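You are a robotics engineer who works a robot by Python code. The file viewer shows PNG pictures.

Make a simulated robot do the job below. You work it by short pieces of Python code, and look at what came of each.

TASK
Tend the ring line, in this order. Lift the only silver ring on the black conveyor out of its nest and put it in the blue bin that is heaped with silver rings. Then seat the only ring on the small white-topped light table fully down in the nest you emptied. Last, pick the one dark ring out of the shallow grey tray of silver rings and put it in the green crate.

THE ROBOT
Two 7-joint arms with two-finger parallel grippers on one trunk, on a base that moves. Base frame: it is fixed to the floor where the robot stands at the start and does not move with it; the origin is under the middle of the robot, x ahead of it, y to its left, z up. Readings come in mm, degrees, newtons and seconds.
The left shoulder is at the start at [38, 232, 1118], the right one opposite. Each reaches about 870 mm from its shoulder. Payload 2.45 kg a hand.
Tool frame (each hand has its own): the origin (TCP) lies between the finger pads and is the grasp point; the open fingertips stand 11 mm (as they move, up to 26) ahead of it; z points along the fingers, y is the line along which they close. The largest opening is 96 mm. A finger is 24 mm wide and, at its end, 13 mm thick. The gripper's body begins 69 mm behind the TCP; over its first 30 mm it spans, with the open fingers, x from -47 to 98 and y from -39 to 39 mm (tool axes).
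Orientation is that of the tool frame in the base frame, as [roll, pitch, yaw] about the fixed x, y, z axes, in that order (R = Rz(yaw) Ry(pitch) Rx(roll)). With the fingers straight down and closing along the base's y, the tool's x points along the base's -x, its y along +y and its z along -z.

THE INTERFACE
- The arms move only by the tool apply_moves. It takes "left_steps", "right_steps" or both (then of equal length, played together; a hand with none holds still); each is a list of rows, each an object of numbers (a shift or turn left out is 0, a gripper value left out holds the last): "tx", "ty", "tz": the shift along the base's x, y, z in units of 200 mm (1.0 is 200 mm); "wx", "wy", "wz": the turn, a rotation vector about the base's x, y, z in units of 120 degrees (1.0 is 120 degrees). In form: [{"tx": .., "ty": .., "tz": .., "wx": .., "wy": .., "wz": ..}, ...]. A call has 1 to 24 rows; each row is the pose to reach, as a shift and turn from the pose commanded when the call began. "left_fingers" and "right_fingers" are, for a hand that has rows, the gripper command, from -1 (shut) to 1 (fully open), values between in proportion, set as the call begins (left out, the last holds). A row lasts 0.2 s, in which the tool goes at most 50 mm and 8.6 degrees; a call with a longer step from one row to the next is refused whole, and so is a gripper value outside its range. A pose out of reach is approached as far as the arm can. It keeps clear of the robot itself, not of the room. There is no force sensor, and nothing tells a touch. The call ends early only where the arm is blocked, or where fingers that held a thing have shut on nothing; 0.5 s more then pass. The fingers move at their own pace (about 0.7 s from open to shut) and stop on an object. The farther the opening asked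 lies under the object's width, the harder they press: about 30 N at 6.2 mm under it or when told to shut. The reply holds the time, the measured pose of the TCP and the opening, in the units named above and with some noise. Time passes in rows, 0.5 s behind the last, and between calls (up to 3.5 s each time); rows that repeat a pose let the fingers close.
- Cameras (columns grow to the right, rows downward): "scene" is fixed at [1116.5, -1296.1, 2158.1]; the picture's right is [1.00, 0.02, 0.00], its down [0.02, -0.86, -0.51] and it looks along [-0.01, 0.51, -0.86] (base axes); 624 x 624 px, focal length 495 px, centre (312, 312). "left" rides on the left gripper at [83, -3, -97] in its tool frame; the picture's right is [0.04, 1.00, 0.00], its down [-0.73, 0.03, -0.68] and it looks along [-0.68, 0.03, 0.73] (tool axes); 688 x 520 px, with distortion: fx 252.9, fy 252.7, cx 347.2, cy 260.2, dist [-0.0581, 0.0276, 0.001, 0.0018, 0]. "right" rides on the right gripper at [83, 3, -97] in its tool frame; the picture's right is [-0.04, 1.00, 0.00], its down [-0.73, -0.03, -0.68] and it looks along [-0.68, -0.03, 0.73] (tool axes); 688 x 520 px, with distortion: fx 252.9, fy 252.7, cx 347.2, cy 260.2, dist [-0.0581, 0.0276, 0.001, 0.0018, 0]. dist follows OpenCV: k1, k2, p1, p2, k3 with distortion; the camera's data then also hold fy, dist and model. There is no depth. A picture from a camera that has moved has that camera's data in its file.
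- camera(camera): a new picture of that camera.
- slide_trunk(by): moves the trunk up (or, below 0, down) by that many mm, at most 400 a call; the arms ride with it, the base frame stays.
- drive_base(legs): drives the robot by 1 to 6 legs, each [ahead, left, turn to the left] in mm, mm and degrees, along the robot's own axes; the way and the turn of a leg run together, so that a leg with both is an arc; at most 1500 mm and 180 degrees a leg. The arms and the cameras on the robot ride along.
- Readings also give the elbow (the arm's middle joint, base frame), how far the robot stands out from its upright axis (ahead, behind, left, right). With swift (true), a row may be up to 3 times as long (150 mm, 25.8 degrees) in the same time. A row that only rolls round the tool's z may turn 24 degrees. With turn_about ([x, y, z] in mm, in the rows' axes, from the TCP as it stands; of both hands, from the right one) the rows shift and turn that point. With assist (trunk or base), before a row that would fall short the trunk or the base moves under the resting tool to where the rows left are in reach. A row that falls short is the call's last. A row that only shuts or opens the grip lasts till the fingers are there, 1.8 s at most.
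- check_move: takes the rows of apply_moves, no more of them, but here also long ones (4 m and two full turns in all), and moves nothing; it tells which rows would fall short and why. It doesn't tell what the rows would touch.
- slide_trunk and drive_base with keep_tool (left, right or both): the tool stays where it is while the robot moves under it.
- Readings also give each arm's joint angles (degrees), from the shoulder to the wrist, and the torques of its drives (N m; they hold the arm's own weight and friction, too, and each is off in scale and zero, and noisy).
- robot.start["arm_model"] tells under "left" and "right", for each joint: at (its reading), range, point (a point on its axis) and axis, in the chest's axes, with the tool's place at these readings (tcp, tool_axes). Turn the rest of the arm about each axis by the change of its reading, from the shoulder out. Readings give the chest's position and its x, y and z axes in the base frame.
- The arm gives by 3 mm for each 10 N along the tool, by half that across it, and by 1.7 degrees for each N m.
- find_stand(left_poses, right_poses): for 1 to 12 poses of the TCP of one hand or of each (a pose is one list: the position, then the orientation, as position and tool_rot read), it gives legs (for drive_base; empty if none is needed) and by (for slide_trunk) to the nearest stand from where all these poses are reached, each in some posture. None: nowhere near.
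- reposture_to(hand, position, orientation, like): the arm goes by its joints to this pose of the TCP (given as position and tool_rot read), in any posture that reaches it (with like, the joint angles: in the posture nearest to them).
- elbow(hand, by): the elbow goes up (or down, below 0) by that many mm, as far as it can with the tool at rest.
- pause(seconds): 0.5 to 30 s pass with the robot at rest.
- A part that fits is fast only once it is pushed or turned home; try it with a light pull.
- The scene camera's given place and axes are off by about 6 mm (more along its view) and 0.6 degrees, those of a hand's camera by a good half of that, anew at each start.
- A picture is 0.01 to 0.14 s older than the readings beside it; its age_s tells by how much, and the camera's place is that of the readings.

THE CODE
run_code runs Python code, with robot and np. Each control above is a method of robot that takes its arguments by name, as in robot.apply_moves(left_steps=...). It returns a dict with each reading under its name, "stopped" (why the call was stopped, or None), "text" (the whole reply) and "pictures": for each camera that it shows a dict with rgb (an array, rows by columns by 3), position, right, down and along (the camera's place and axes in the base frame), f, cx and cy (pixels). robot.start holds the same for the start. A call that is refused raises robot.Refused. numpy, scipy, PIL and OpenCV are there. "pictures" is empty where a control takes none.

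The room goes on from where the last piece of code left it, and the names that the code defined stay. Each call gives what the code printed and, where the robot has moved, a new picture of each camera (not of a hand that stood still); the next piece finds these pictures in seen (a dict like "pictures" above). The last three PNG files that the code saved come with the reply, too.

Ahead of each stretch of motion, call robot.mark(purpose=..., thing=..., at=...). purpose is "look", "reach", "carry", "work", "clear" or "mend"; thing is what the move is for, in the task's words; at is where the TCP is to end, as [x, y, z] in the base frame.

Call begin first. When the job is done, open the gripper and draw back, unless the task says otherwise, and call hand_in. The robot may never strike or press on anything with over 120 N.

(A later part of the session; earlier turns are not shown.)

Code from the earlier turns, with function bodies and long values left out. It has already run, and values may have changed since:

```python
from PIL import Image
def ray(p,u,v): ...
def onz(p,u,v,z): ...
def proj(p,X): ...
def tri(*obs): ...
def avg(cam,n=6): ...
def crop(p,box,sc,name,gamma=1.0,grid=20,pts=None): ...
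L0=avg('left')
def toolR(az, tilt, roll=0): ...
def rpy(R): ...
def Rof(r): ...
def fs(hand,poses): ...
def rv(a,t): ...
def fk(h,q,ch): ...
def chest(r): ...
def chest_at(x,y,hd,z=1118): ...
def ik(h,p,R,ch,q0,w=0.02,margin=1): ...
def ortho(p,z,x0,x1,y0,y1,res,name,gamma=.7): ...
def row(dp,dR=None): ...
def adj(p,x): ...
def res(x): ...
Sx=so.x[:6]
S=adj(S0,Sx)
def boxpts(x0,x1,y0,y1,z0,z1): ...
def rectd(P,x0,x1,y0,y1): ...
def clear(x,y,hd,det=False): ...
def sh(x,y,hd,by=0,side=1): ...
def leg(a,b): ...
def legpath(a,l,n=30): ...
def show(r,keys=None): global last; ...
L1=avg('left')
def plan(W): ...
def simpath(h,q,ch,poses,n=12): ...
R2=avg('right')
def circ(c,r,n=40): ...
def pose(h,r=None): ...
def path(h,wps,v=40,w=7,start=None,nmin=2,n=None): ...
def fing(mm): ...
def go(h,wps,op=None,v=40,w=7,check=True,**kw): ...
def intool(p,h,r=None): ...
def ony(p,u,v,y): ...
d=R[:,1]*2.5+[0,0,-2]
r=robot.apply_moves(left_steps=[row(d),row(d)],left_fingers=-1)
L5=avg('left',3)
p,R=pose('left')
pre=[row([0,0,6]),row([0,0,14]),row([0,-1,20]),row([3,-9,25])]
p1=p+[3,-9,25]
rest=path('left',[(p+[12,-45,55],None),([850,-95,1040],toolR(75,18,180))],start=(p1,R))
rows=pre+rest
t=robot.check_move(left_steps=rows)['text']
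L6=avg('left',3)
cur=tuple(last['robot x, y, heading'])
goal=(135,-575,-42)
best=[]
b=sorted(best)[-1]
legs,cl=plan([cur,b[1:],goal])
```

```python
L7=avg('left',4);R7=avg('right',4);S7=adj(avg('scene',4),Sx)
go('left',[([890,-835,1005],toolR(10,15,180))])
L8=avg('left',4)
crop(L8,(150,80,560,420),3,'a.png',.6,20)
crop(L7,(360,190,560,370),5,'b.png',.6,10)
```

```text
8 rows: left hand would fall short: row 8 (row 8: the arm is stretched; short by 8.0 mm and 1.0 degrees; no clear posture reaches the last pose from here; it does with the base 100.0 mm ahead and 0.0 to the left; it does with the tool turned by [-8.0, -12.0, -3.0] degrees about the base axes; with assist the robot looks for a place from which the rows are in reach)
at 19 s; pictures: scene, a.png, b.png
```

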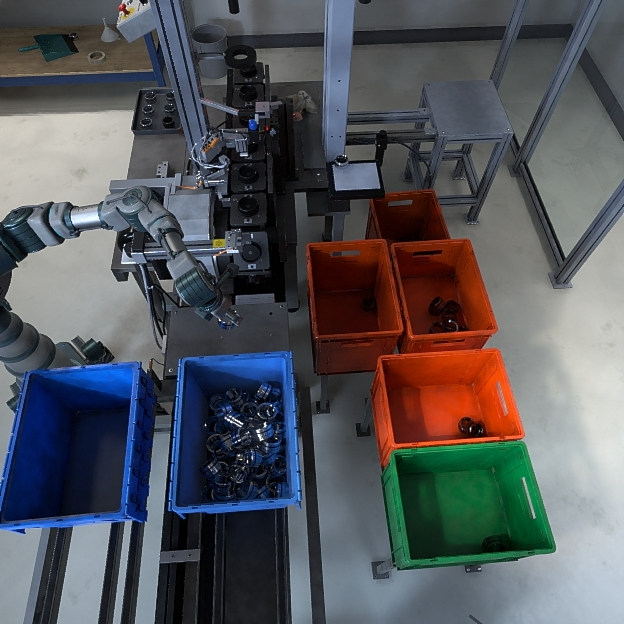

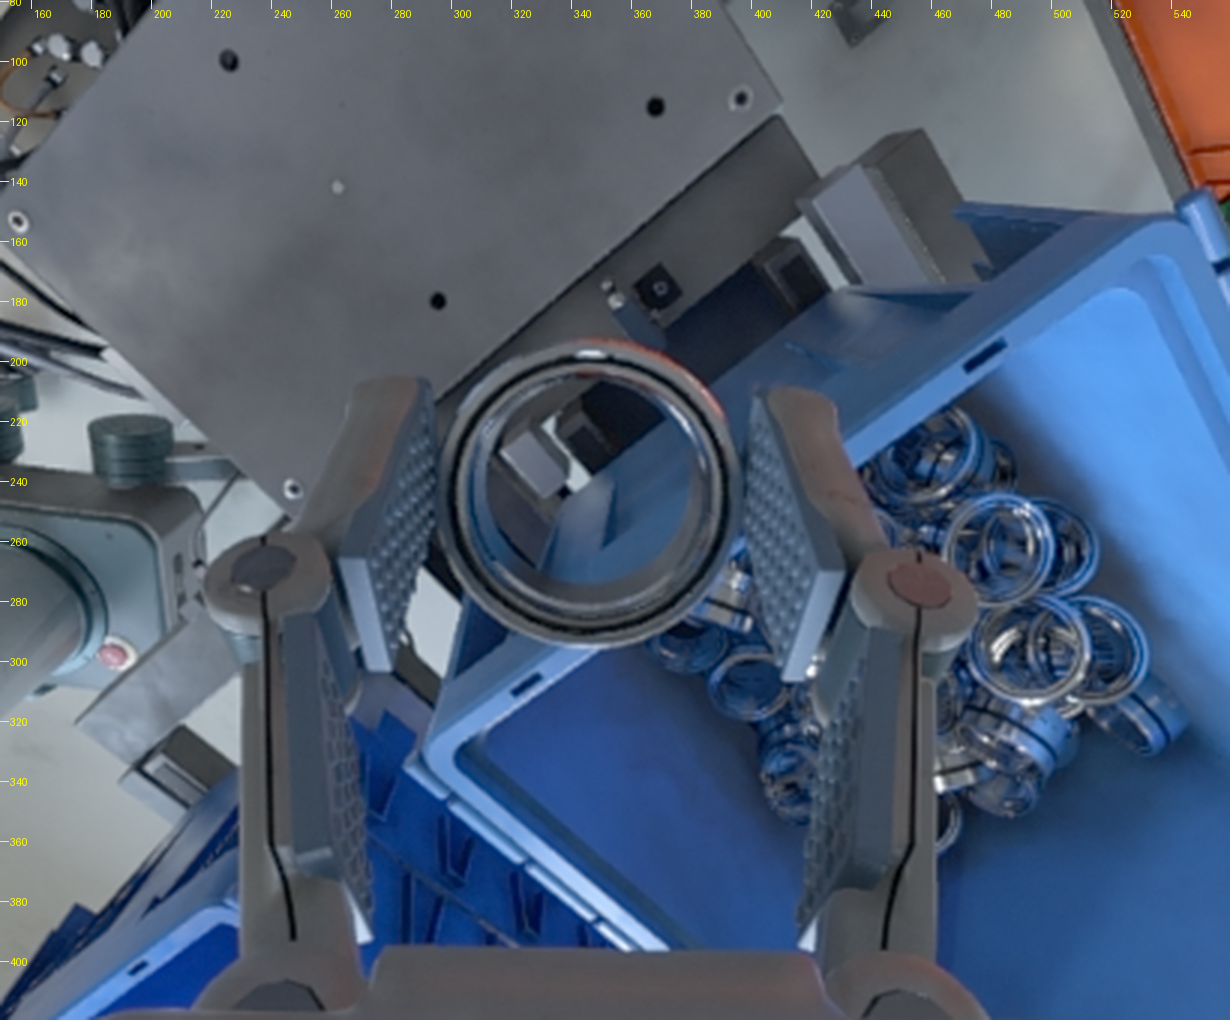

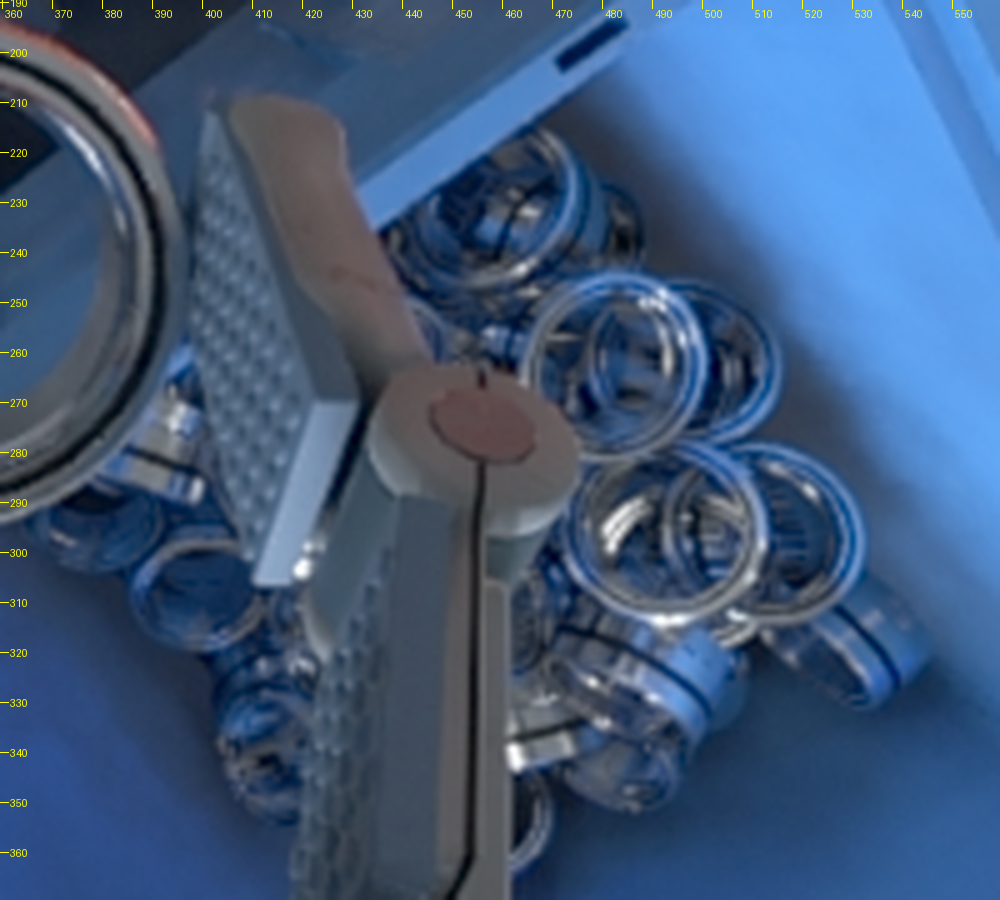

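```python
go('left',[([880,-825,1005],toolR(-15,20,180))])
L8=avg('left',4)
crop(L8,(200,120,560,400),3.5,'a.png',.6,20)
```

```text
11 rows: every row is in reach
time: 22.0
left_position: [880.2, -822.5, 1004.3]
left_tool_rot: [-179.9, -19.9, -15.1]
left_opening: 54.1
left_joint angles: [106.7, 29.4, -99.5, 52.1, 85.2, -80.0, -130.4]
left_joint torques: [23.48, -0.86, 6.96, -1.18, -0.33, 0.28, -0.03]
left_elbow: [641.5, -530.3, 1175.8]
right_position: [176.3, -1133.2, 1101.5]
right_tool_rot: [180.0, 0.0, 138.3]
right_opening: 96.0
right_joint angles: [-14.9, 115.1, 37.6, 109.3, -62.6, 95.9, -146.9]
right_joint torques: [10.3, 7.65, 4.73, -3.09, 0.07, -0.13, 0.1]
right_elbow: [-132.5, -1054.9, 1266.3]
left joints allow a turn about the tool's z of: [40.0, -300.0]
trunk travel left (down, up): [-287.0, 280.0]
robot x, y, heading: [139.4, -577.5, -41.8]
stands out: [780.0, 311.0, 443.0, 616.0]
chest position: [152.7, -594.0, 1120.2]
chest axes: [[0.7431, -0.663, -0.0907], [0.6658, 0.7462, 0.0008], [0.0671, -0.061, 0.9959]]
at 22 s; pictures: scene, left, a.png
```

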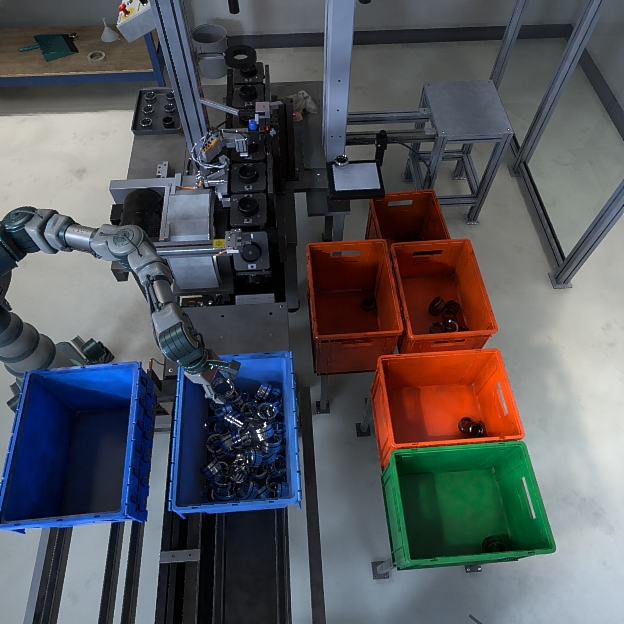

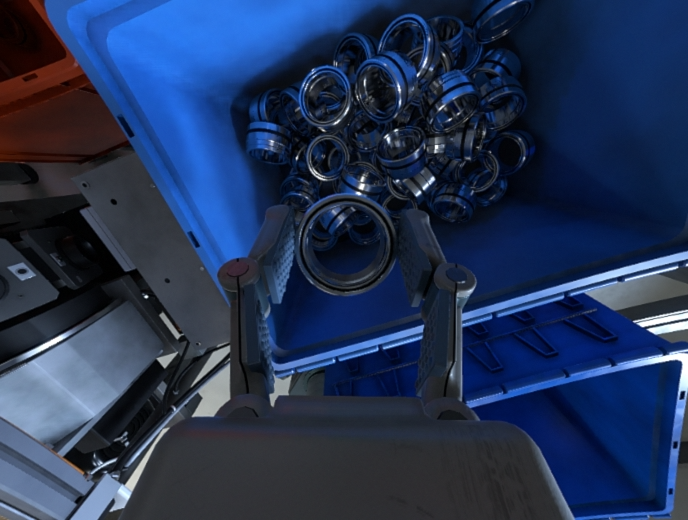

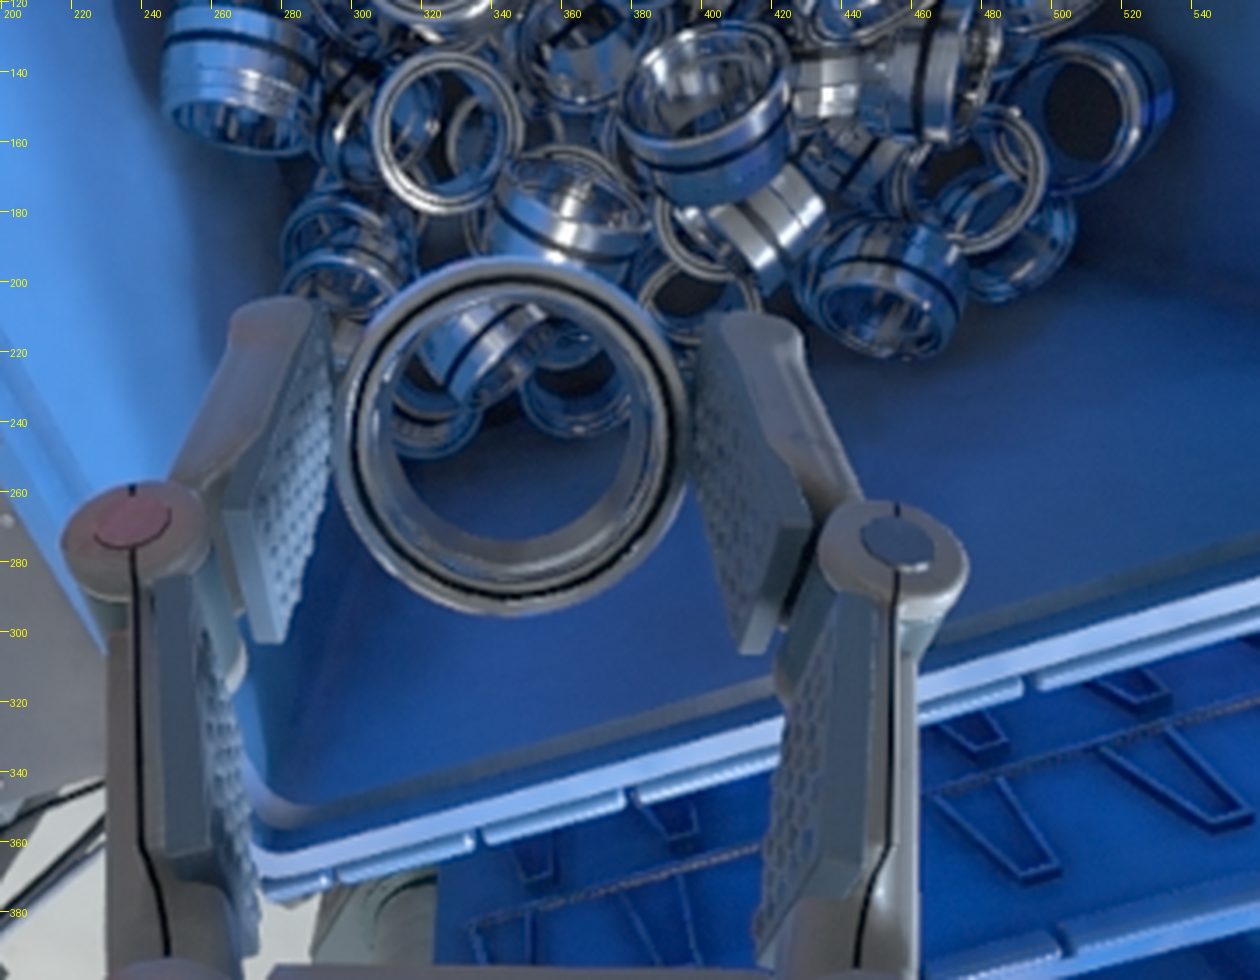

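```python
def bysize(p,u,v,w,D=56.5):
    o,d=ray(p,u,v);_,a=ray(p,u-w/2,v);_,b=ray(p,u+w/2,v)
    return (o+d*D/2/np.tan(np.arccos(a@b)/2)).round()
for u,v,w in((327,157,44),(363,182,45),(402,152,49),(325,97,54),(385,88,62),(300,195,39),(338,215,39),(270,143,46),(413,183,44),(364,232,32),(366,133,39)): print(u,v,bysize(L8,u,v,w))
print(tri((L8,325,97),(L7,482,262),(S,266,411)),tri((L8,327,157),(S,249,410)),tri((L8,363,182),(S,233,420)))
print(onz(L8,280,358,933),onz(L8,550,290,933),onz(L8,215,270,933))
```

```text
327 157 [ 928. -809.  777.]
363 182 [ 889. -847.  796.]
402 152 [ 913. -898.  807.]
325 97 [ 985. -825.  820.]
385 88 [ 973. -881.  855.]
300 195 [ 886. -756.  748.]
338 215 [ 848. -804.  763.]
270 143 [ 961. -743.  777.]
413 183 [ 871. -912.  783.]
364 232 [ 793. -837.  694.]
366 133 [ 947. -869.  720.]
(array([ 980.5, -827. ,  836.8]), [2.5, 2.9, 5.0]) (array([ 925. , -811.4,  792.2]), [2.7, 2.7]) (array([ 885.8, -847.2,  804.9]), [3.7, 3.7])
[ 758.32043989 -725.78399159  933.        ] [ 775.19246191 -985.94105757  933.        ] [ 862.87517383 -703.87570043  933.        ]
at 22 s; pictures: none, as the robot has not moved
```

```python
robot.mark(purpose='carry',thing='silver ring from the conveyor to the heaped blue bin',at=[878,-804,872])
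if go('left',[([878,-804,872],None)],v=35):
    robot.mark(purpose='clear',thing='silver ring in the heaped blue bin',at=[878,-804,872])
    show(robot.apply_moves(left_steps=[row([0,0,0])],left_fingers=fing(72)))
```

```text
5 rows: every row is in reach
time: 24.1
left_position: [878.0, -805.3, 872.9]
left_tool_rot: [180.0, -19.8, -15.1]
left_opening: 54.1
left_joint angles: [97.6, 33.5, -104.9, 59.2, 82.2, -67.4, -124.1]
left_joint torques: [23.03, -0.39, 7.53, -1.67, -0.41, 0.14, 0.09]
left_elbow: [654.5, -508.6, 1123.0]
right_position: [176.4, -1133.0, 1101.7]
right_tool_rot: [180.0, 0.0, 138.3]
right_opening: 96.0
right_joint angles: [-14.7, 115.2, 37.8, 109.1, -62.4, 96.2, -146.9]
right_joint torques: [10.38, 7.72, 4.68, -2.99, 0.03, -0.14, 0.11]
right_elbow: [-130.1, -1055.7, 1262.3]
left joints allow a turn about the tool's z of: [40.0, -300.0]
trunk travel left (down, up): [-287.0, 280.0]
robot x, y, heading: [139.4, -577.6, -41.8]
stands out: [767.0, 311.0, 470.0, 615.0]
chest position: [152.8, -595.2, 1118.8]
chest axes: [[0.743, -0.6628, -0.0928], [0.6657, 0.7462, 0.0006], [0.0688, -0.0622, 0.9957]]
time: 24.9
left_position: [880.4, -805.2, 872.5]
left_tool_rot: [-179.9, -19.8, -15.1]
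left_opening: 71.9
left_joint angles: [97.6, 33.5, -104.8, 58.9, 82.3, -67.5, -124.3]
left_joint torques: [22.37, -1.01, 7.38, -1.12, -0.28, 0.13, -0.03]
left_elbow: [654.5, -508.6, 1123.0]
right_position: [176.3, -1133.0, 1101.6]
right_tool_rot: [180.0, 0.0, 138.3]
right_opening: 96.0
right_joint angles: [-14.7, 115.2, 37.8, 109.1, -62.4, 96.1, -146.9]
right_joint torques: [10.05, 7.81, 4.72, -3.18, 0.05, -0.13, 0.08]
right_elbow: [-130.1, -1055.7, 1262.3]
left joints allow a turn about the tool's z of: [40.0, -300.0]
trunk travel left (down, up): [-287.0, 280.0]
robot x, y, heading: [139.4, -577.6, -41.8]
stands out: [767.0, 311.0, 469.0, 615.0]
chest position: [152.6, -595.2, 1118.8]
chest axes: [[0.743, -0.6628, -0.0926], [0.6657, 0.7462, 0.0007], [0.0686, -0.0622, 0.9957]]
at 25 s; pictures: scene, left
```

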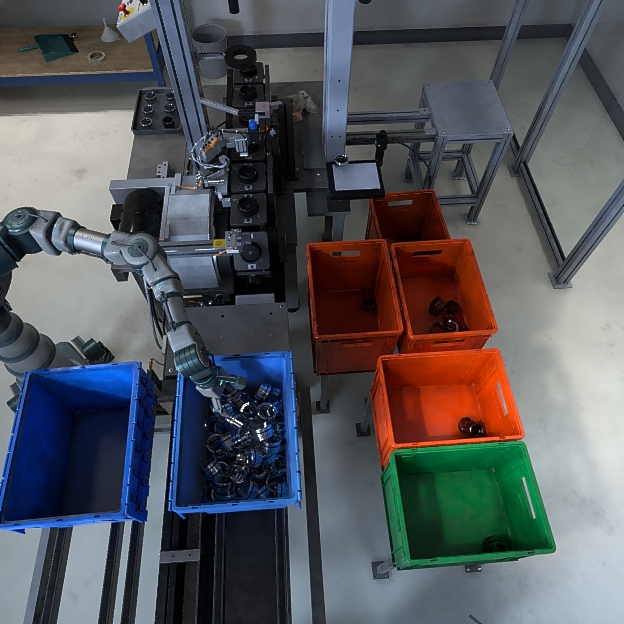

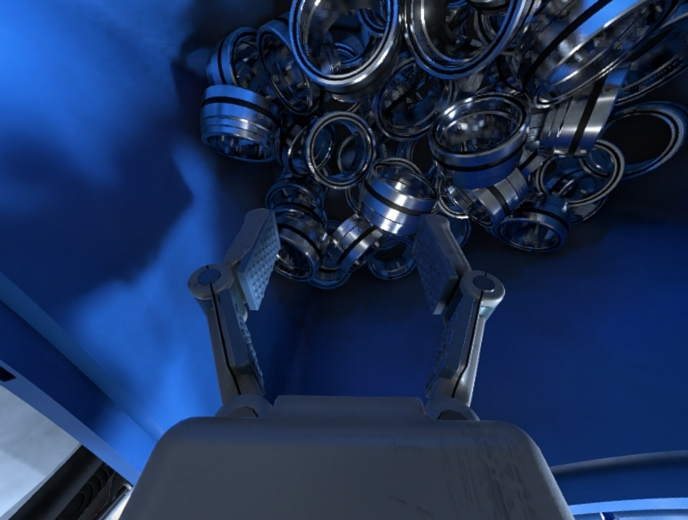

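```python
L9=avg('left',3)
crop(S7,(90,0,220,140),8,'a.png',.7,10)
for z in(800,900,1000,1100,1200,1300):
    P=[onz(S7,u,v,z) for u,v in((128,42),(154,28),(117,25))]
    print(z,np.round(P).tolist(),proj(L1,P).round().tolist(),proj(L0,P).round().tolist())
crop(L1,(400,0,688,520),2.5,'b.png',.6,20)
crop(R7,(180,140,620,440),3,'c.png',.5,20)
print(onz(R7,308,195,0).round(),tri((R7,280,288),(R2,82,249)),tri((R7,301,295),(R2,104,266)),tri((R7,337,312),(R2,151,292)))
print([onz(R7,u,v,0).round() for u,v in((0,261),(150,310),(380,391))])
```

```text
800 [[182.0, 983.0, 800.0], [282.0, 1103.0, 800.0], [96.0, 1124.0, 800.0]] [[176038.0, -89521.0], [30065.0, -10660.0], [12056152.0, -6065272.0]] [[9830.0, -5510.0], [3308.0, -932.0], [190808.0, -108271.0]]
900 [[251.0, 815.0, 900.0], [344.0, 926.0, 900.0], [172.0, 946.0, 900.0]] [[176842.0, -80571.0], [24525.0, -7050.0], [37397734.0, -17119558.0]] [[5668.0, -2859.0], [2101.0, -331.0], [198135.0, -107392.0]]
1000 [[320.0, 647.0, 1000.0], [405.0, 750.0, 1000.0], [247.0, 768.0, 1000.0]] [[181413.0, -66502.0], [18381.0, -3321.0], [560390920.0, -216320308.0]] [[2254.0, -760.0], [1214.0, 80.0], [214584.0, -105780.0]]
1100 [[388.0, 480.0, 1100.0], [467.0, 573.0, 1100.0], [322.0, 590.0, 1100.0]] [[208204.0, -38574.0], [12254.0, 174.0], [-67177652011.0, 17146589983.0]] [[706.0, 150.0], [737.0, 325.0], [281997.0, -101133.0]]
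1200 [[457.0, 312.0, 1200.0], [529.0, 397.0, 1200.0], [397.0, 412.0, 1200.0]] [[849125.0, 328984.0], [8603.0, 4087.0], [-638090.0, -36820.0]] [[-1140.0, 1939.0], [370.0, 678.0], [-290132685.0, -451939626.0]]
1300 [[526.0, 144.0, 1300.0], [590.0, 220.0, 1300.0], [473.0, 234.0, 1300.0]] [[907399.0, -13491934.0], [37292.0, 129211.0], [-1265.0, -2681.0]] [[-4357239878.0, 3510152949.0], [-28893.0, 42297.0], [128733.0, -133826.0]]
[  432. -1665.     0.] (array([  407.3, -1659.2,   659.7]), [0.7, 0.7]) (array([  462.2, -1611.6,   690.1]), [4.6, 4.6]) (array([  601.1, -1591.8,   689.7]), [1.9, 1.9])
[array([ -673., -3472.,     0.]), array([  182., -3376.,     0.]), array([ 2799., -3102.,     0.])]
at 25 s; pictures: a.png, b.png, c.png
```

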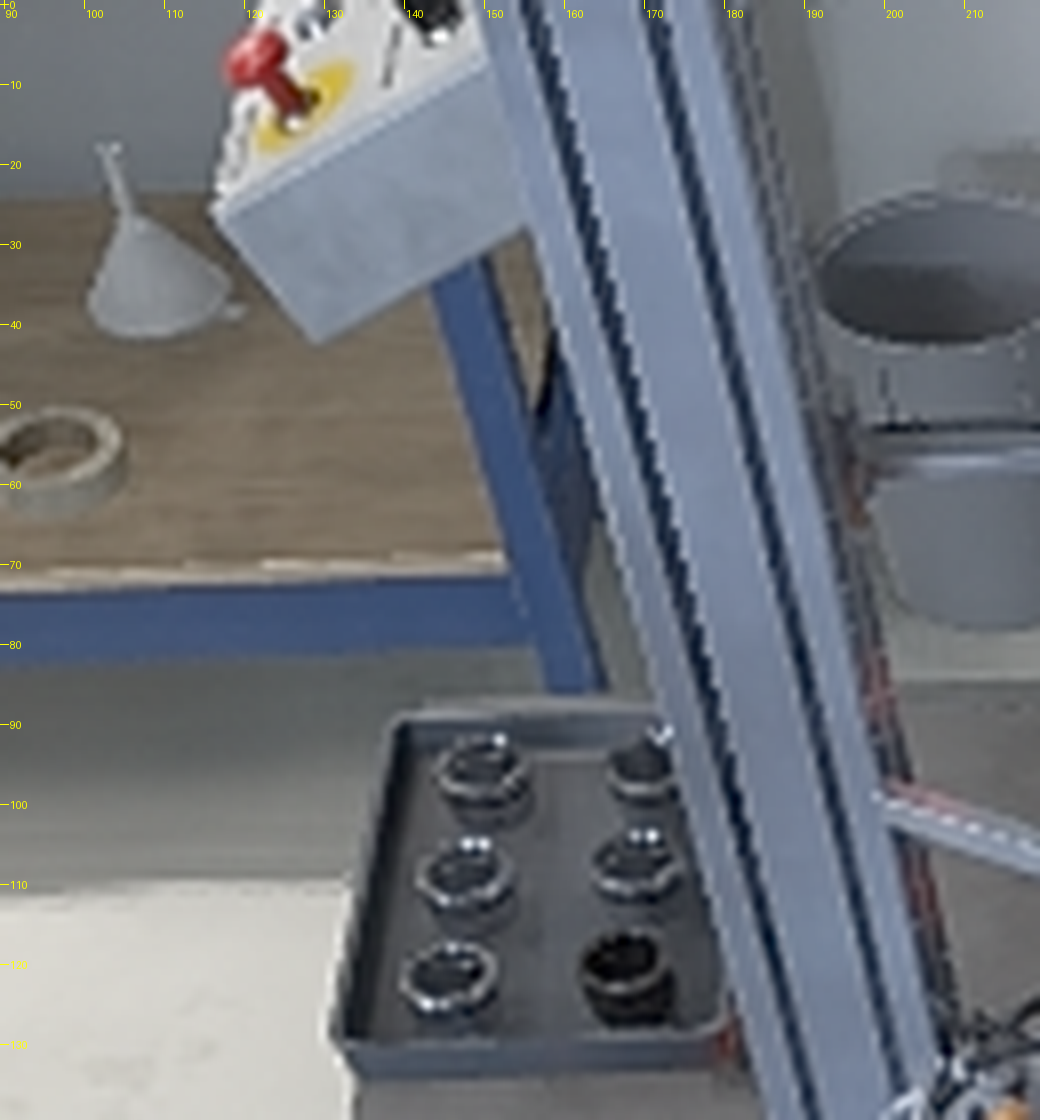

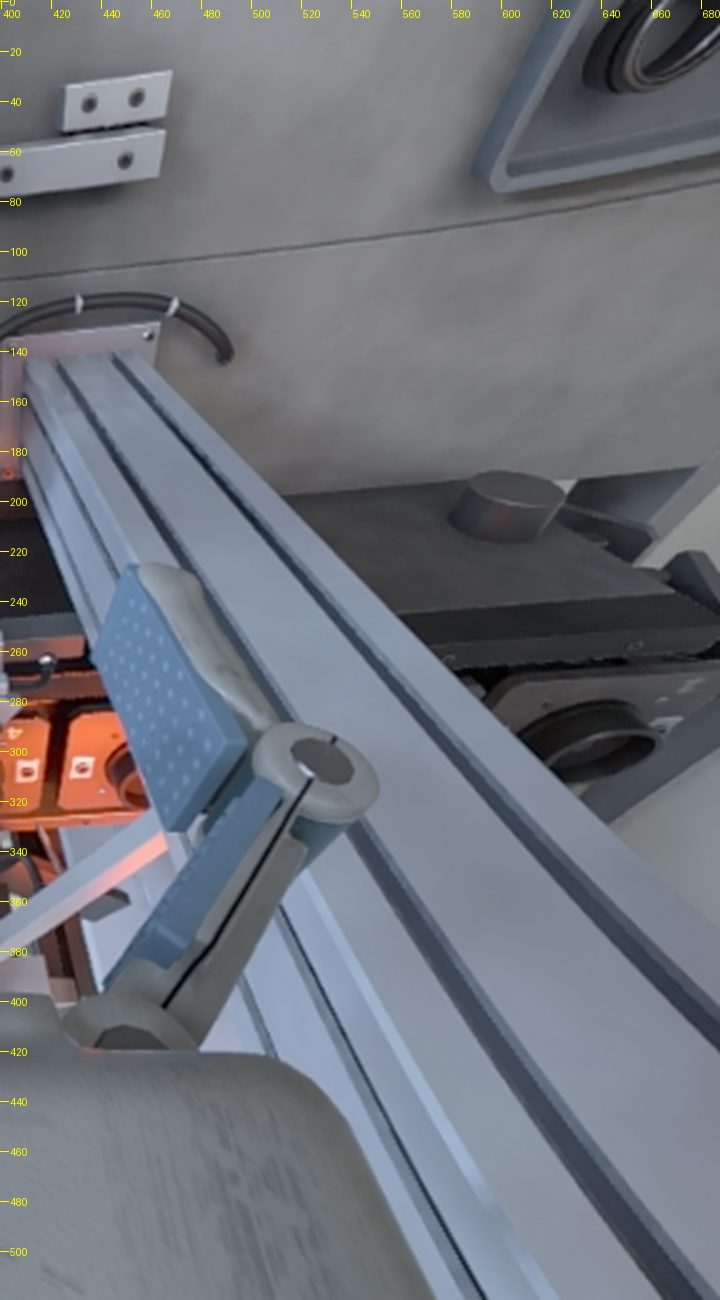

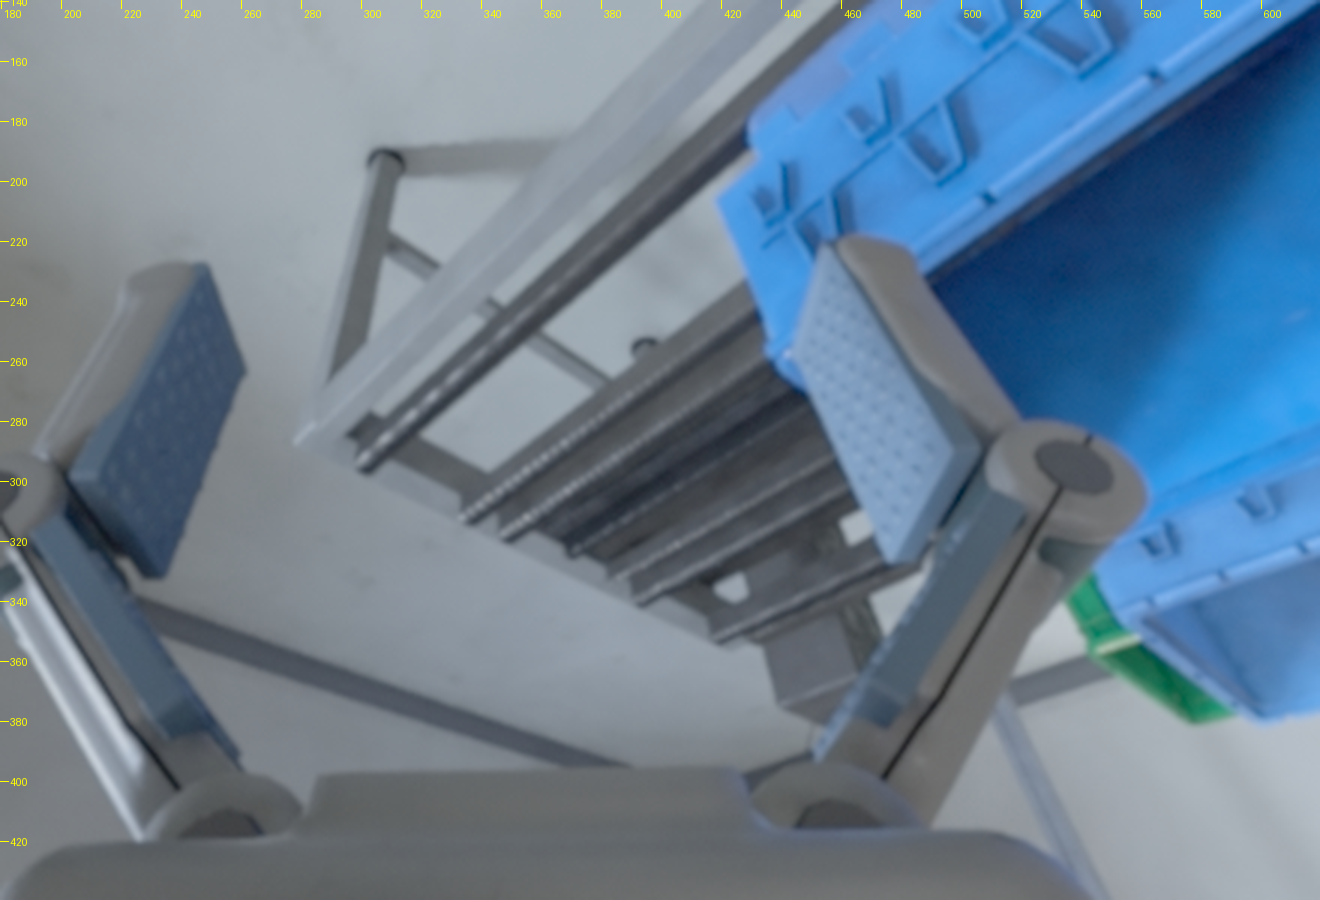

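```python
print([onz(L7,u,v,0).round() for u,v in((45,402),(130,437))],[onz(L6,u,v,0).round() for u,v in((35,410),(135,482))])
robot.mark(purpose='clear',thing='heaped blue bin',at=[650,-606,1020])
go('left',[([855,-790,985],None),([650,-606,1020],None)])
S9=adj(avg('scene',4),Sx)
crop(S7,(190,365,300,510),5,'a.png',.7,10);crop(S9,(190,365,300,510),5,'b.png',.7,10)
a,b=Image.open('a.png'),Image.open('b.png');c=Image.new('RGB',(a.width*2,a.height));c.paste(a,(0,0));c.paste(b,(a.width,0));c.save('c.png')
import os;os.remove('a.png');os.remove('b.png')
```

```text
[array([-1651.,  -777.,     0.]), array([-1560., -1349.,     0.])] [array([-1573., -1175.,     0.]), array([-1489., -2195.,     0.])]
13 rows: every row is in reach
time: 28.0
left_position: [649.3, -605.0, 1020.6]
left_tool_rot: [179.9, -19.9, -15.2]
left_opening: 71.9
left_joint angles: [122.7, 72.6, -100.4, 133.8, 86.9, -94.7, -94.1]
left_joint torques: [10.01, -5.02, 7.56, -2.24, -0.36, -0.03, -0.04]
left_elbow: [622.5, -269.9, 1179.0]
right_position: [175.6, -1132.3, 1100.9]
right_tool_rot: [180.0, 0.0, 138.3]
right_opening: 96.0
right_joint angles: [-15.1, 115.4, 37.7, 108.9, -62.4, 95.8, -147.0]
right_joint torques: [10.0, 7.78, 4.63, -3.09, 0.0, -0.15, 0.12]
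right_elbow: [-129.3, -1053.2, 1265.3]
left joints allow a turn about the tool's z of: [70.0, -260.0]
trunk travel left (down, up): [-287.0, 280.0]
robot x, y, heading: [139.3, -577.5, -41.8]
stands out: [461.0, 311.0, 620.0, 614.0]
chest position: [152.2, -593.0, 1118.9]
chest axes: [[0.7431, -0.6631, -0.0903], [0.6658, 0.7461, 0.0001], [0.0673, -0.0602, 0.9959]]
at 28 s; pictures: scene, left, c.png
```

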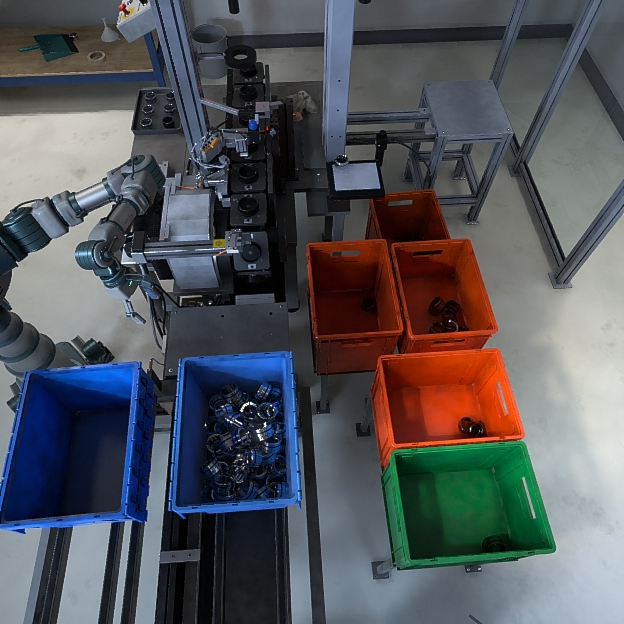

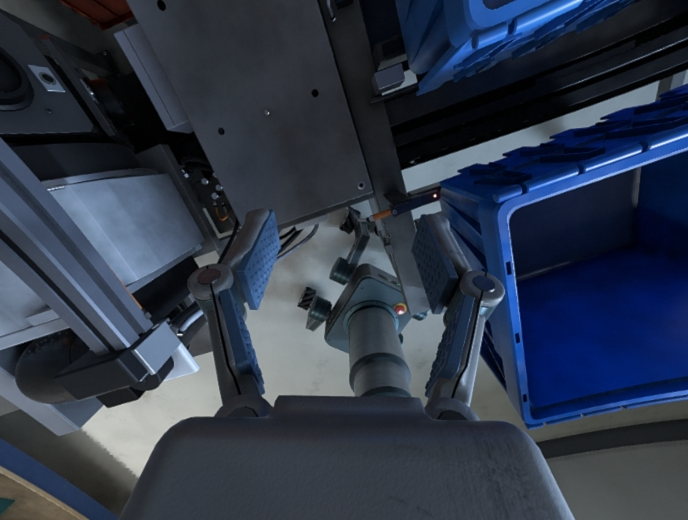

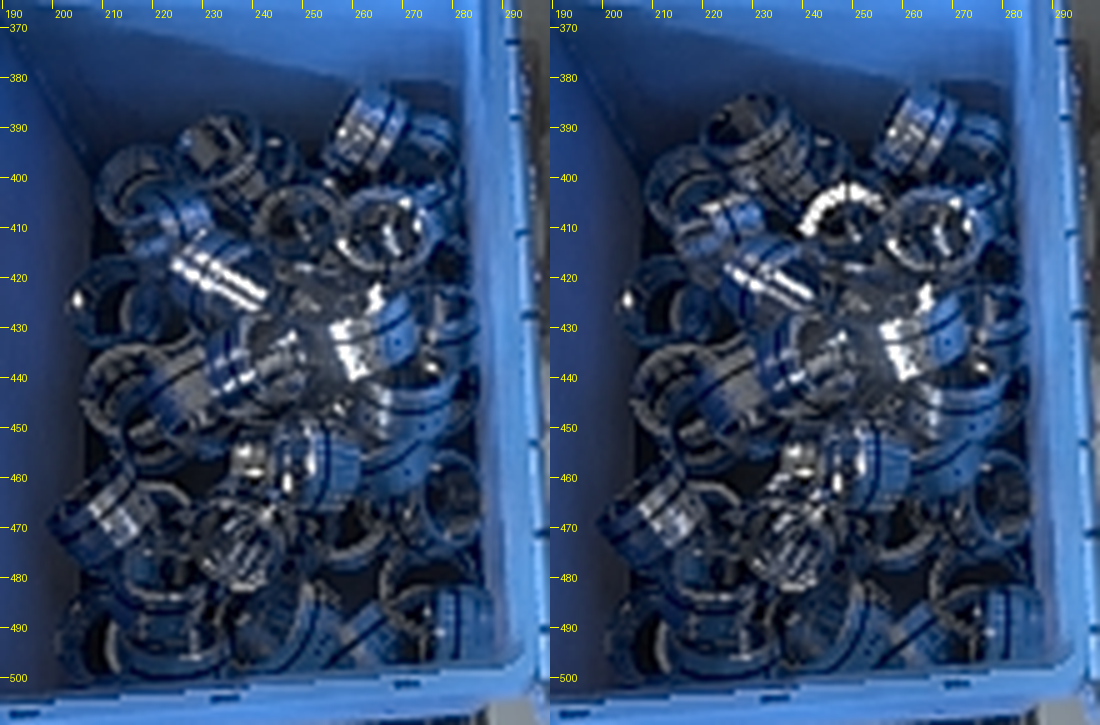

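```python
cur=tuple(last['robot x, y, heading']);goal=(-100,80,20)
best=[]
for x in range(-140,60,20):
    for y in range(-540,-250,30):
        for h in range(-40,0,6):
            l,c=plan([cur,(x,y,h),goal]);best.append((min(min(c[0]),40),min(min(c[0][4:]),min(c[1]),62),-round(sum(np.hypot(a[0],a[1]) for a in l)),x,y,h))
b=sorted(best)[-1];print(b)
legs,cl=plan([cur,b[3:],goal]);print(legs,cl)
if b[0]>35:
    robot.mark(purpose='reach',thing='dark ring in the grey tray',at=[394,625,640])
    show(robot.drive_base(legs=legs))
    if not last['stopped']: 
        L10=avg('left',3);R10=avg('right',3)
        show(robot.slide_trunk(by=-95))
```

```text
(40, 62, -743, -80, -300, -10)
[[-322.61032372768346, 155.82903853542044, 31.799999999999997], [13.347234137134562, 384.6762820577615, 30.0]] [[47, 66, 52, 58, 63, 74, 97, 119, 126, 100, 95], [95, 73, 75, 84, 108, 127, 120, 98, 74, 63, 64]]
time: 32.9
left_position: [160.5, 519.8, 1020.2]
left_tool_rot: [180.0, -19.9, 46.5]
left_opening: 71.9
left_joint angles: [122.7, 72.6, -100.4, 133.6, 87.1, -94.7, -94.1]
left_joint torques: [10.41, -6.12, 7.75, -1.11, -0.41, -0.08, 0.07]
left_elbow: [-150.5, 650.7, 1172.8]
right_position: [398.6, -145.7, 1102.3]
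right_tool_rot: [-179.9, -0.2, -160.0]
right_opening: 96.0
right_joint angles: [-15.1, 115.4, 37.7, 109.0, -62.4, 95.8, -147.0]
right_joint torques: [10.17, 7.09, 4.61, -3.32, -0.02, -0.09, 0.05]
right_elbow: [186.7, -381.1, 1263.4]
trunk travel left (down, up): [-287.0, 280.0]
robot x, y, heading: [-105.4, 83.7, 19.9]
stands out: [462.0, 309.0, 620.0, 613.0]
chest position: [-86.3, 88.5, 1118.6]
chest axes: [[0.9363, 0.3395, -0.0903], [-0.341, 0.9401, -0.0004], [0.0847, 0.0311, 0.9959]]
time: 34.6
left_position: [158.8, 518.5, 925.9]
left_tool_rot: [179.9, -20.0, 46.5]
left_opening: 71.9
left_joint angles: [89.5, 72.5, -54.2, 138.0, 85.0, -108.6, -93.2]
left_joint torques: [9.52, 1.05, 6.97, -1.52, -0.53, 0.05, -0.06]
left_elbow: [-116.8, 663.7, 1012.4]
right_position: [399.8, -147.1, 1009.2]
right_tool_rot: [179.8, 0.0, -160.1]
right_opening: 96.0
right_joint angles: [1.7, 115.7, 28.2, 113.0, -60.0, 94.4, -147.1]
right_joint torques: [8.48, 8.18, 4.34, -3.21, -0.07, -0.19, 0.1]
right_elbow: [186.8, -385.7, 1177.4]
trunk travel left (down, up): [-192.0, 375.0]
robot x, y, heading: [-103.5, 81.7, 20.1]
stands out: [460.0, 309.0, 625.0, 616.0]
chest position: [-64.4, 96.8, 1024.3]
chest axes: [[0.9205, 0.3338, -0.2032], [-0.3408, 0.9401, 0.0002], [0.1911, 0.0691, 0.9791]]
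at 35 s; pictures: scene, right, left
```

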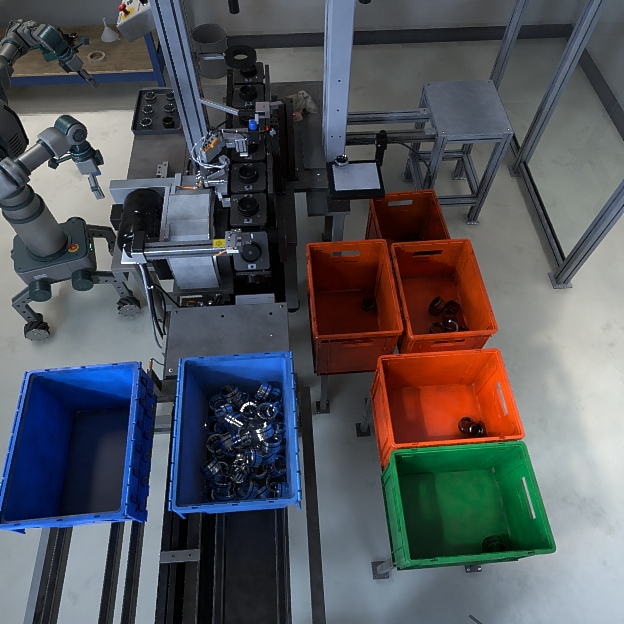

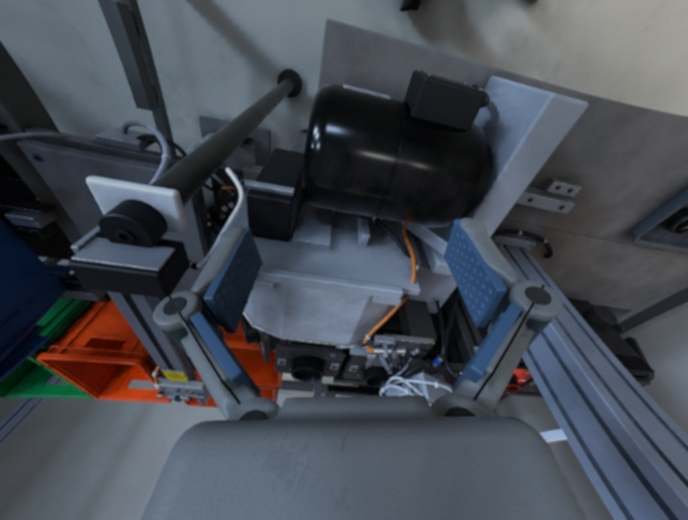

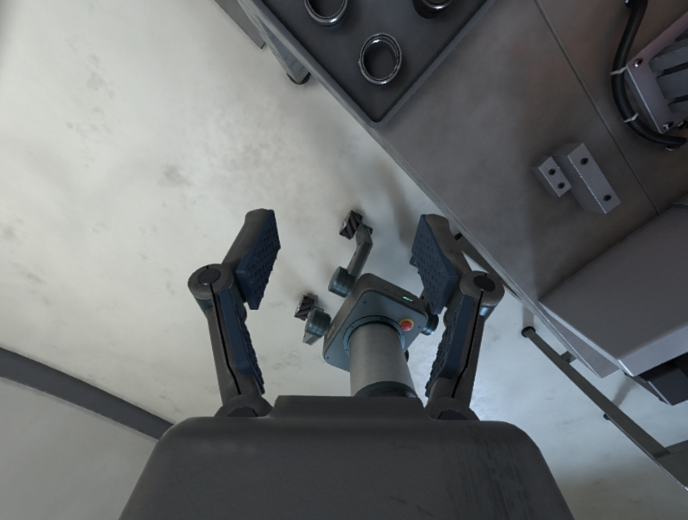

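```python
L11=avg('left',3)
p,R=pose('left');G=np.array([394,625,644.])
go('left',[([265,558,790],None),(G-R[:,2]*80,None)])
L12=avg('left',4);crop(L12,(150,0,550,340),3,'a.png',.6,10)
ortho(L12,640,280,520,520,760,.3,'b.png',.6)
```

```text
9 rows: every row is in reach
time: 37.6
left_position: [375.3, 606.1, 718.0]
left_tool_rot: [180.0, -19.8, 46.4]
left_opening: 71.9
left_joint angles: [75.1, 47.1, -67.9, 87.4, 54.4, -82.1, -115.7]
left_joint torques: [17.98, 3.46, 8.6, 2.63, -0.35, 0.2, -0.05]
left_elbow: [11.5, 619.5, 919.3]
right_position: [400.2, -148.0, 1007.1]
right_tool_rot: [179.8, -0.1, -160.1]
right_opening: 96.0
right_joint angles: [1.8, 115.6, 28.1, 113.2, -60.0, 94.5, -147.0]
right_joint torques: [8.99, 8.05, 4.51, -3.24, 0.06, -0.12, 0.11]
right_elbow: [186.4, -383.1, 1177.9]
left joints allow a turn about the tool's z of: [60.0, -360.0]
trunk travel left (down, up): [-192.0, 375.0]
robot x, y, heading: [-103.6, 81.6, 20.1]
stands out: [694.0, 309.0, 542.0, 616.0]
chest position: [-62.3, 95.9, 1024.1]
chest axes: [[0.9201, 0.3336, -0.2054], [-0.3408, 0.9401, 0.0005], [0.1933, 0.0695, 0.9787]]
at 38 s; pictures: scene, left, a.png, b.png
```

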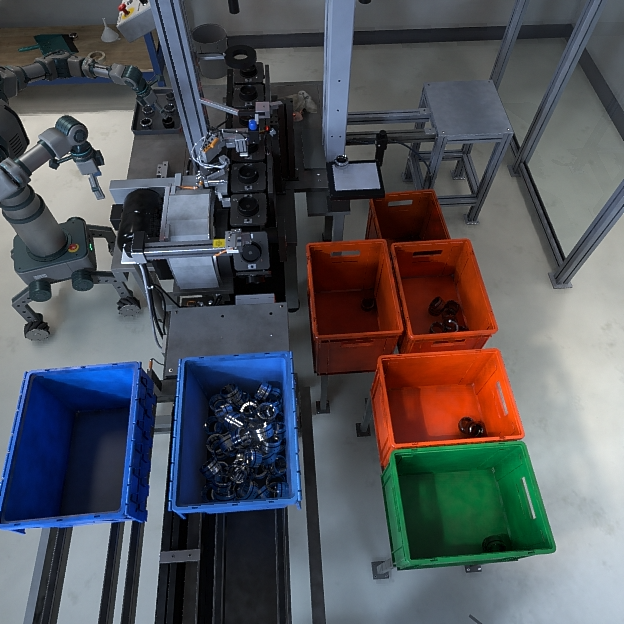

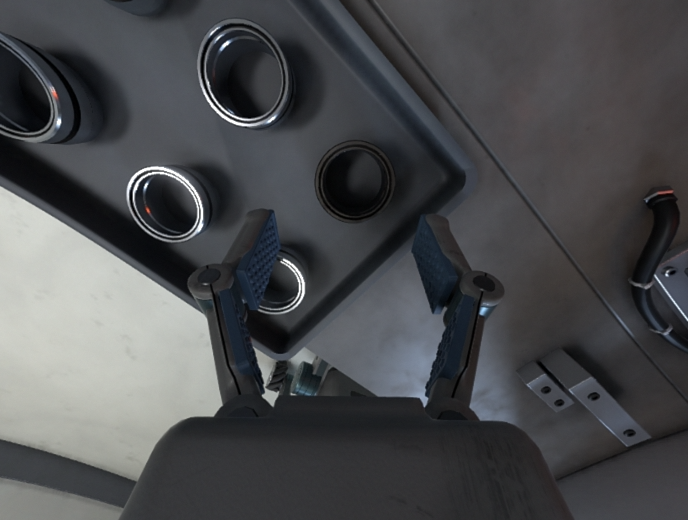

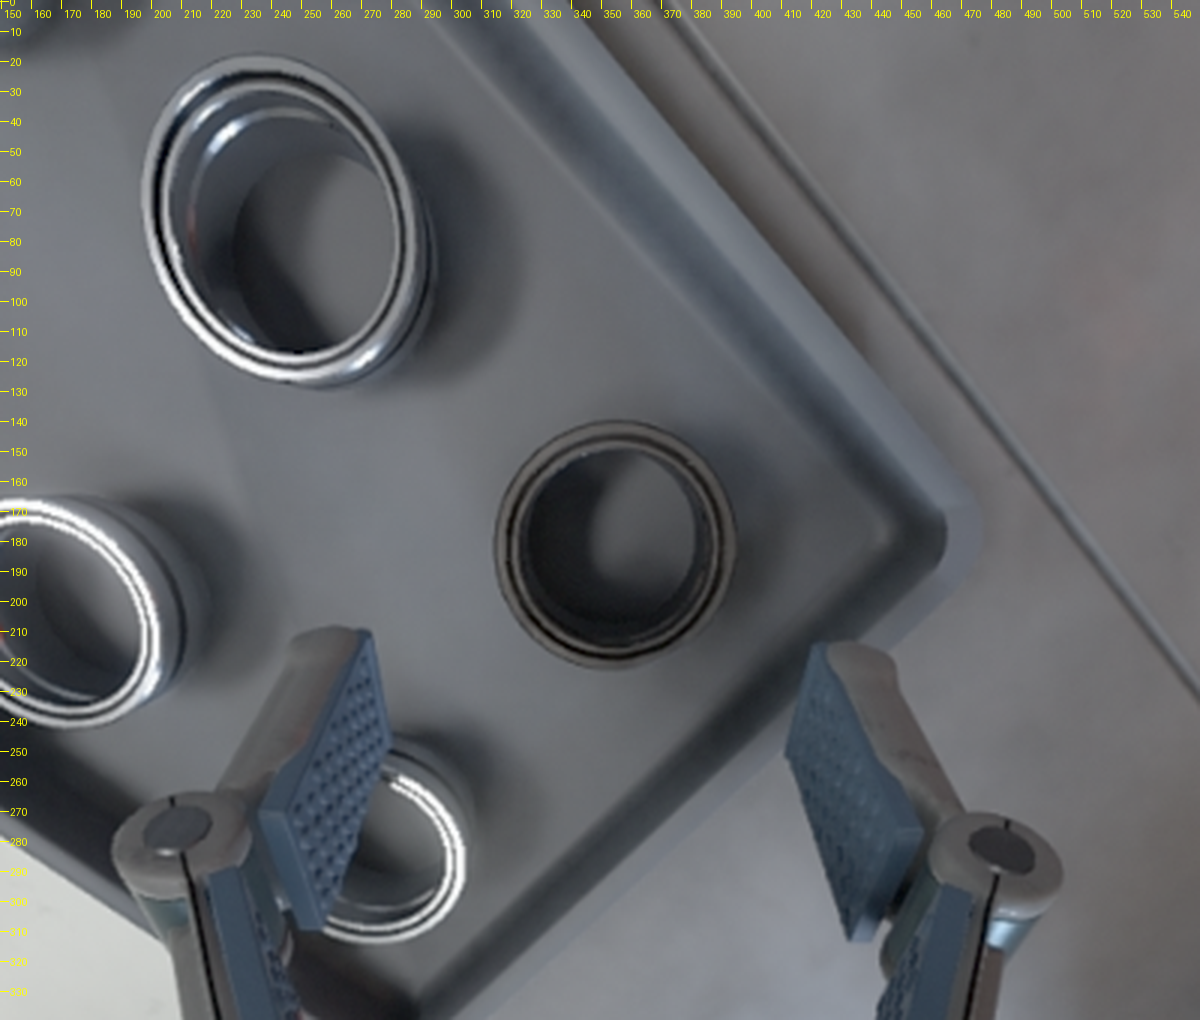

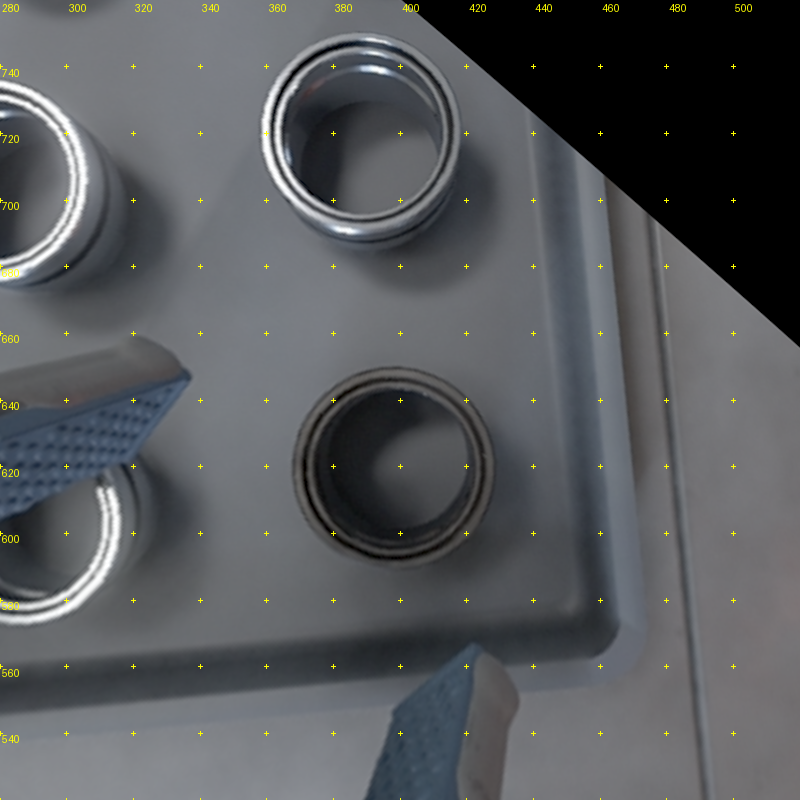

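```python
print(tri((L11,380.5,59),(L12,273,283)),tri((L0,491,60.5),(L12,355,182)),tri((L11,606,198),(L12,629,433)),tri((L11,584,161),(L12,593,396)))
def camtcp(p,h,R):
    return p['position']-R@np.array([83,-3 if h=='left' else 3,-97.])
p,R=pose('left');print(p,camtcp(L12,'left',R),L12['position'])
a=proj(L12,[398.3,620,640]);print([onz(L12,*a,z) for z in(645,650)])
```

```text
(array([299.5, 607. , 657.2]), [0.3, 0.3]) (array([394.4, 621.5, 645.3]), [4.8, 4.8]) (array([449.5, 244.8, 670.6]), [1.0, 1.0]) (array([443.6, 319.7, 670.2]), [0.5, 0.5])
[375.3 606.1 718. ] [376.37721309 605.97284662 717.11931803] [405.4 640.8 836.5]
[array([398.48230868, 620.54120492, 645.        ]), array([398.66292725, 621.07015519, 650.        ])]
at 38 s; pictures: none, as the robot has not moved
```

```python
G=p+[21.6,11.7,-62]
robot.mark(purpose='reach',thing='dark ring in the grey tray',at=G.round().tolist())
go('left',[(G,None)],v=25)
```

```text
4 rows: every row is in reach
time: 38.8
left_position: [397.8, 617.7, 654.3]
left_tool_rot: [180.0, -19.8, 46.3]
left_opening: 71.9
left_joint angles: [72.8, 41.9, -70.9, 75.5, 52.4, -73.5, -118.9]
left_joint torques: [18.97, 4.02, 8.16, 3.1, -0.4, 0.19, 0.11]
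left_elbow: [29.7, 600.7, 897.1]
right_position: [400.2, -148.1, 1007.2]
right_tool_rot: [179.8, -0.1, -160.1]
right_opening: 96.0
right_joint angles: [1.9, 115.6, 28.2, 113.2, -60.0, 94.5, -147.0]
right_joint torques: [9.19, 7.59, 4.52, -3.27, 0.06, -0.14, 0.09]
right_elbow: [186.4, -383.1, 1177.9]
left joints allow a turn about the tool's z of: [60.0, -360.0]
trunk travel left (down, up): [-192.0, 375.0]
robot x, y, heading: [-103.7, 81.6, 20.1]
stands out: [719.0, 309.0, 516.0, 617.0]
chest position: [-62.1, 95.9, 1023.9]
chest axes: [[0.92, 0.3337, -0.2057], [-0.3409, 0.9401, 0.0006], [0.1936, 0.0696, 0.9786]]
at 39 s; pictures: scene, left
```

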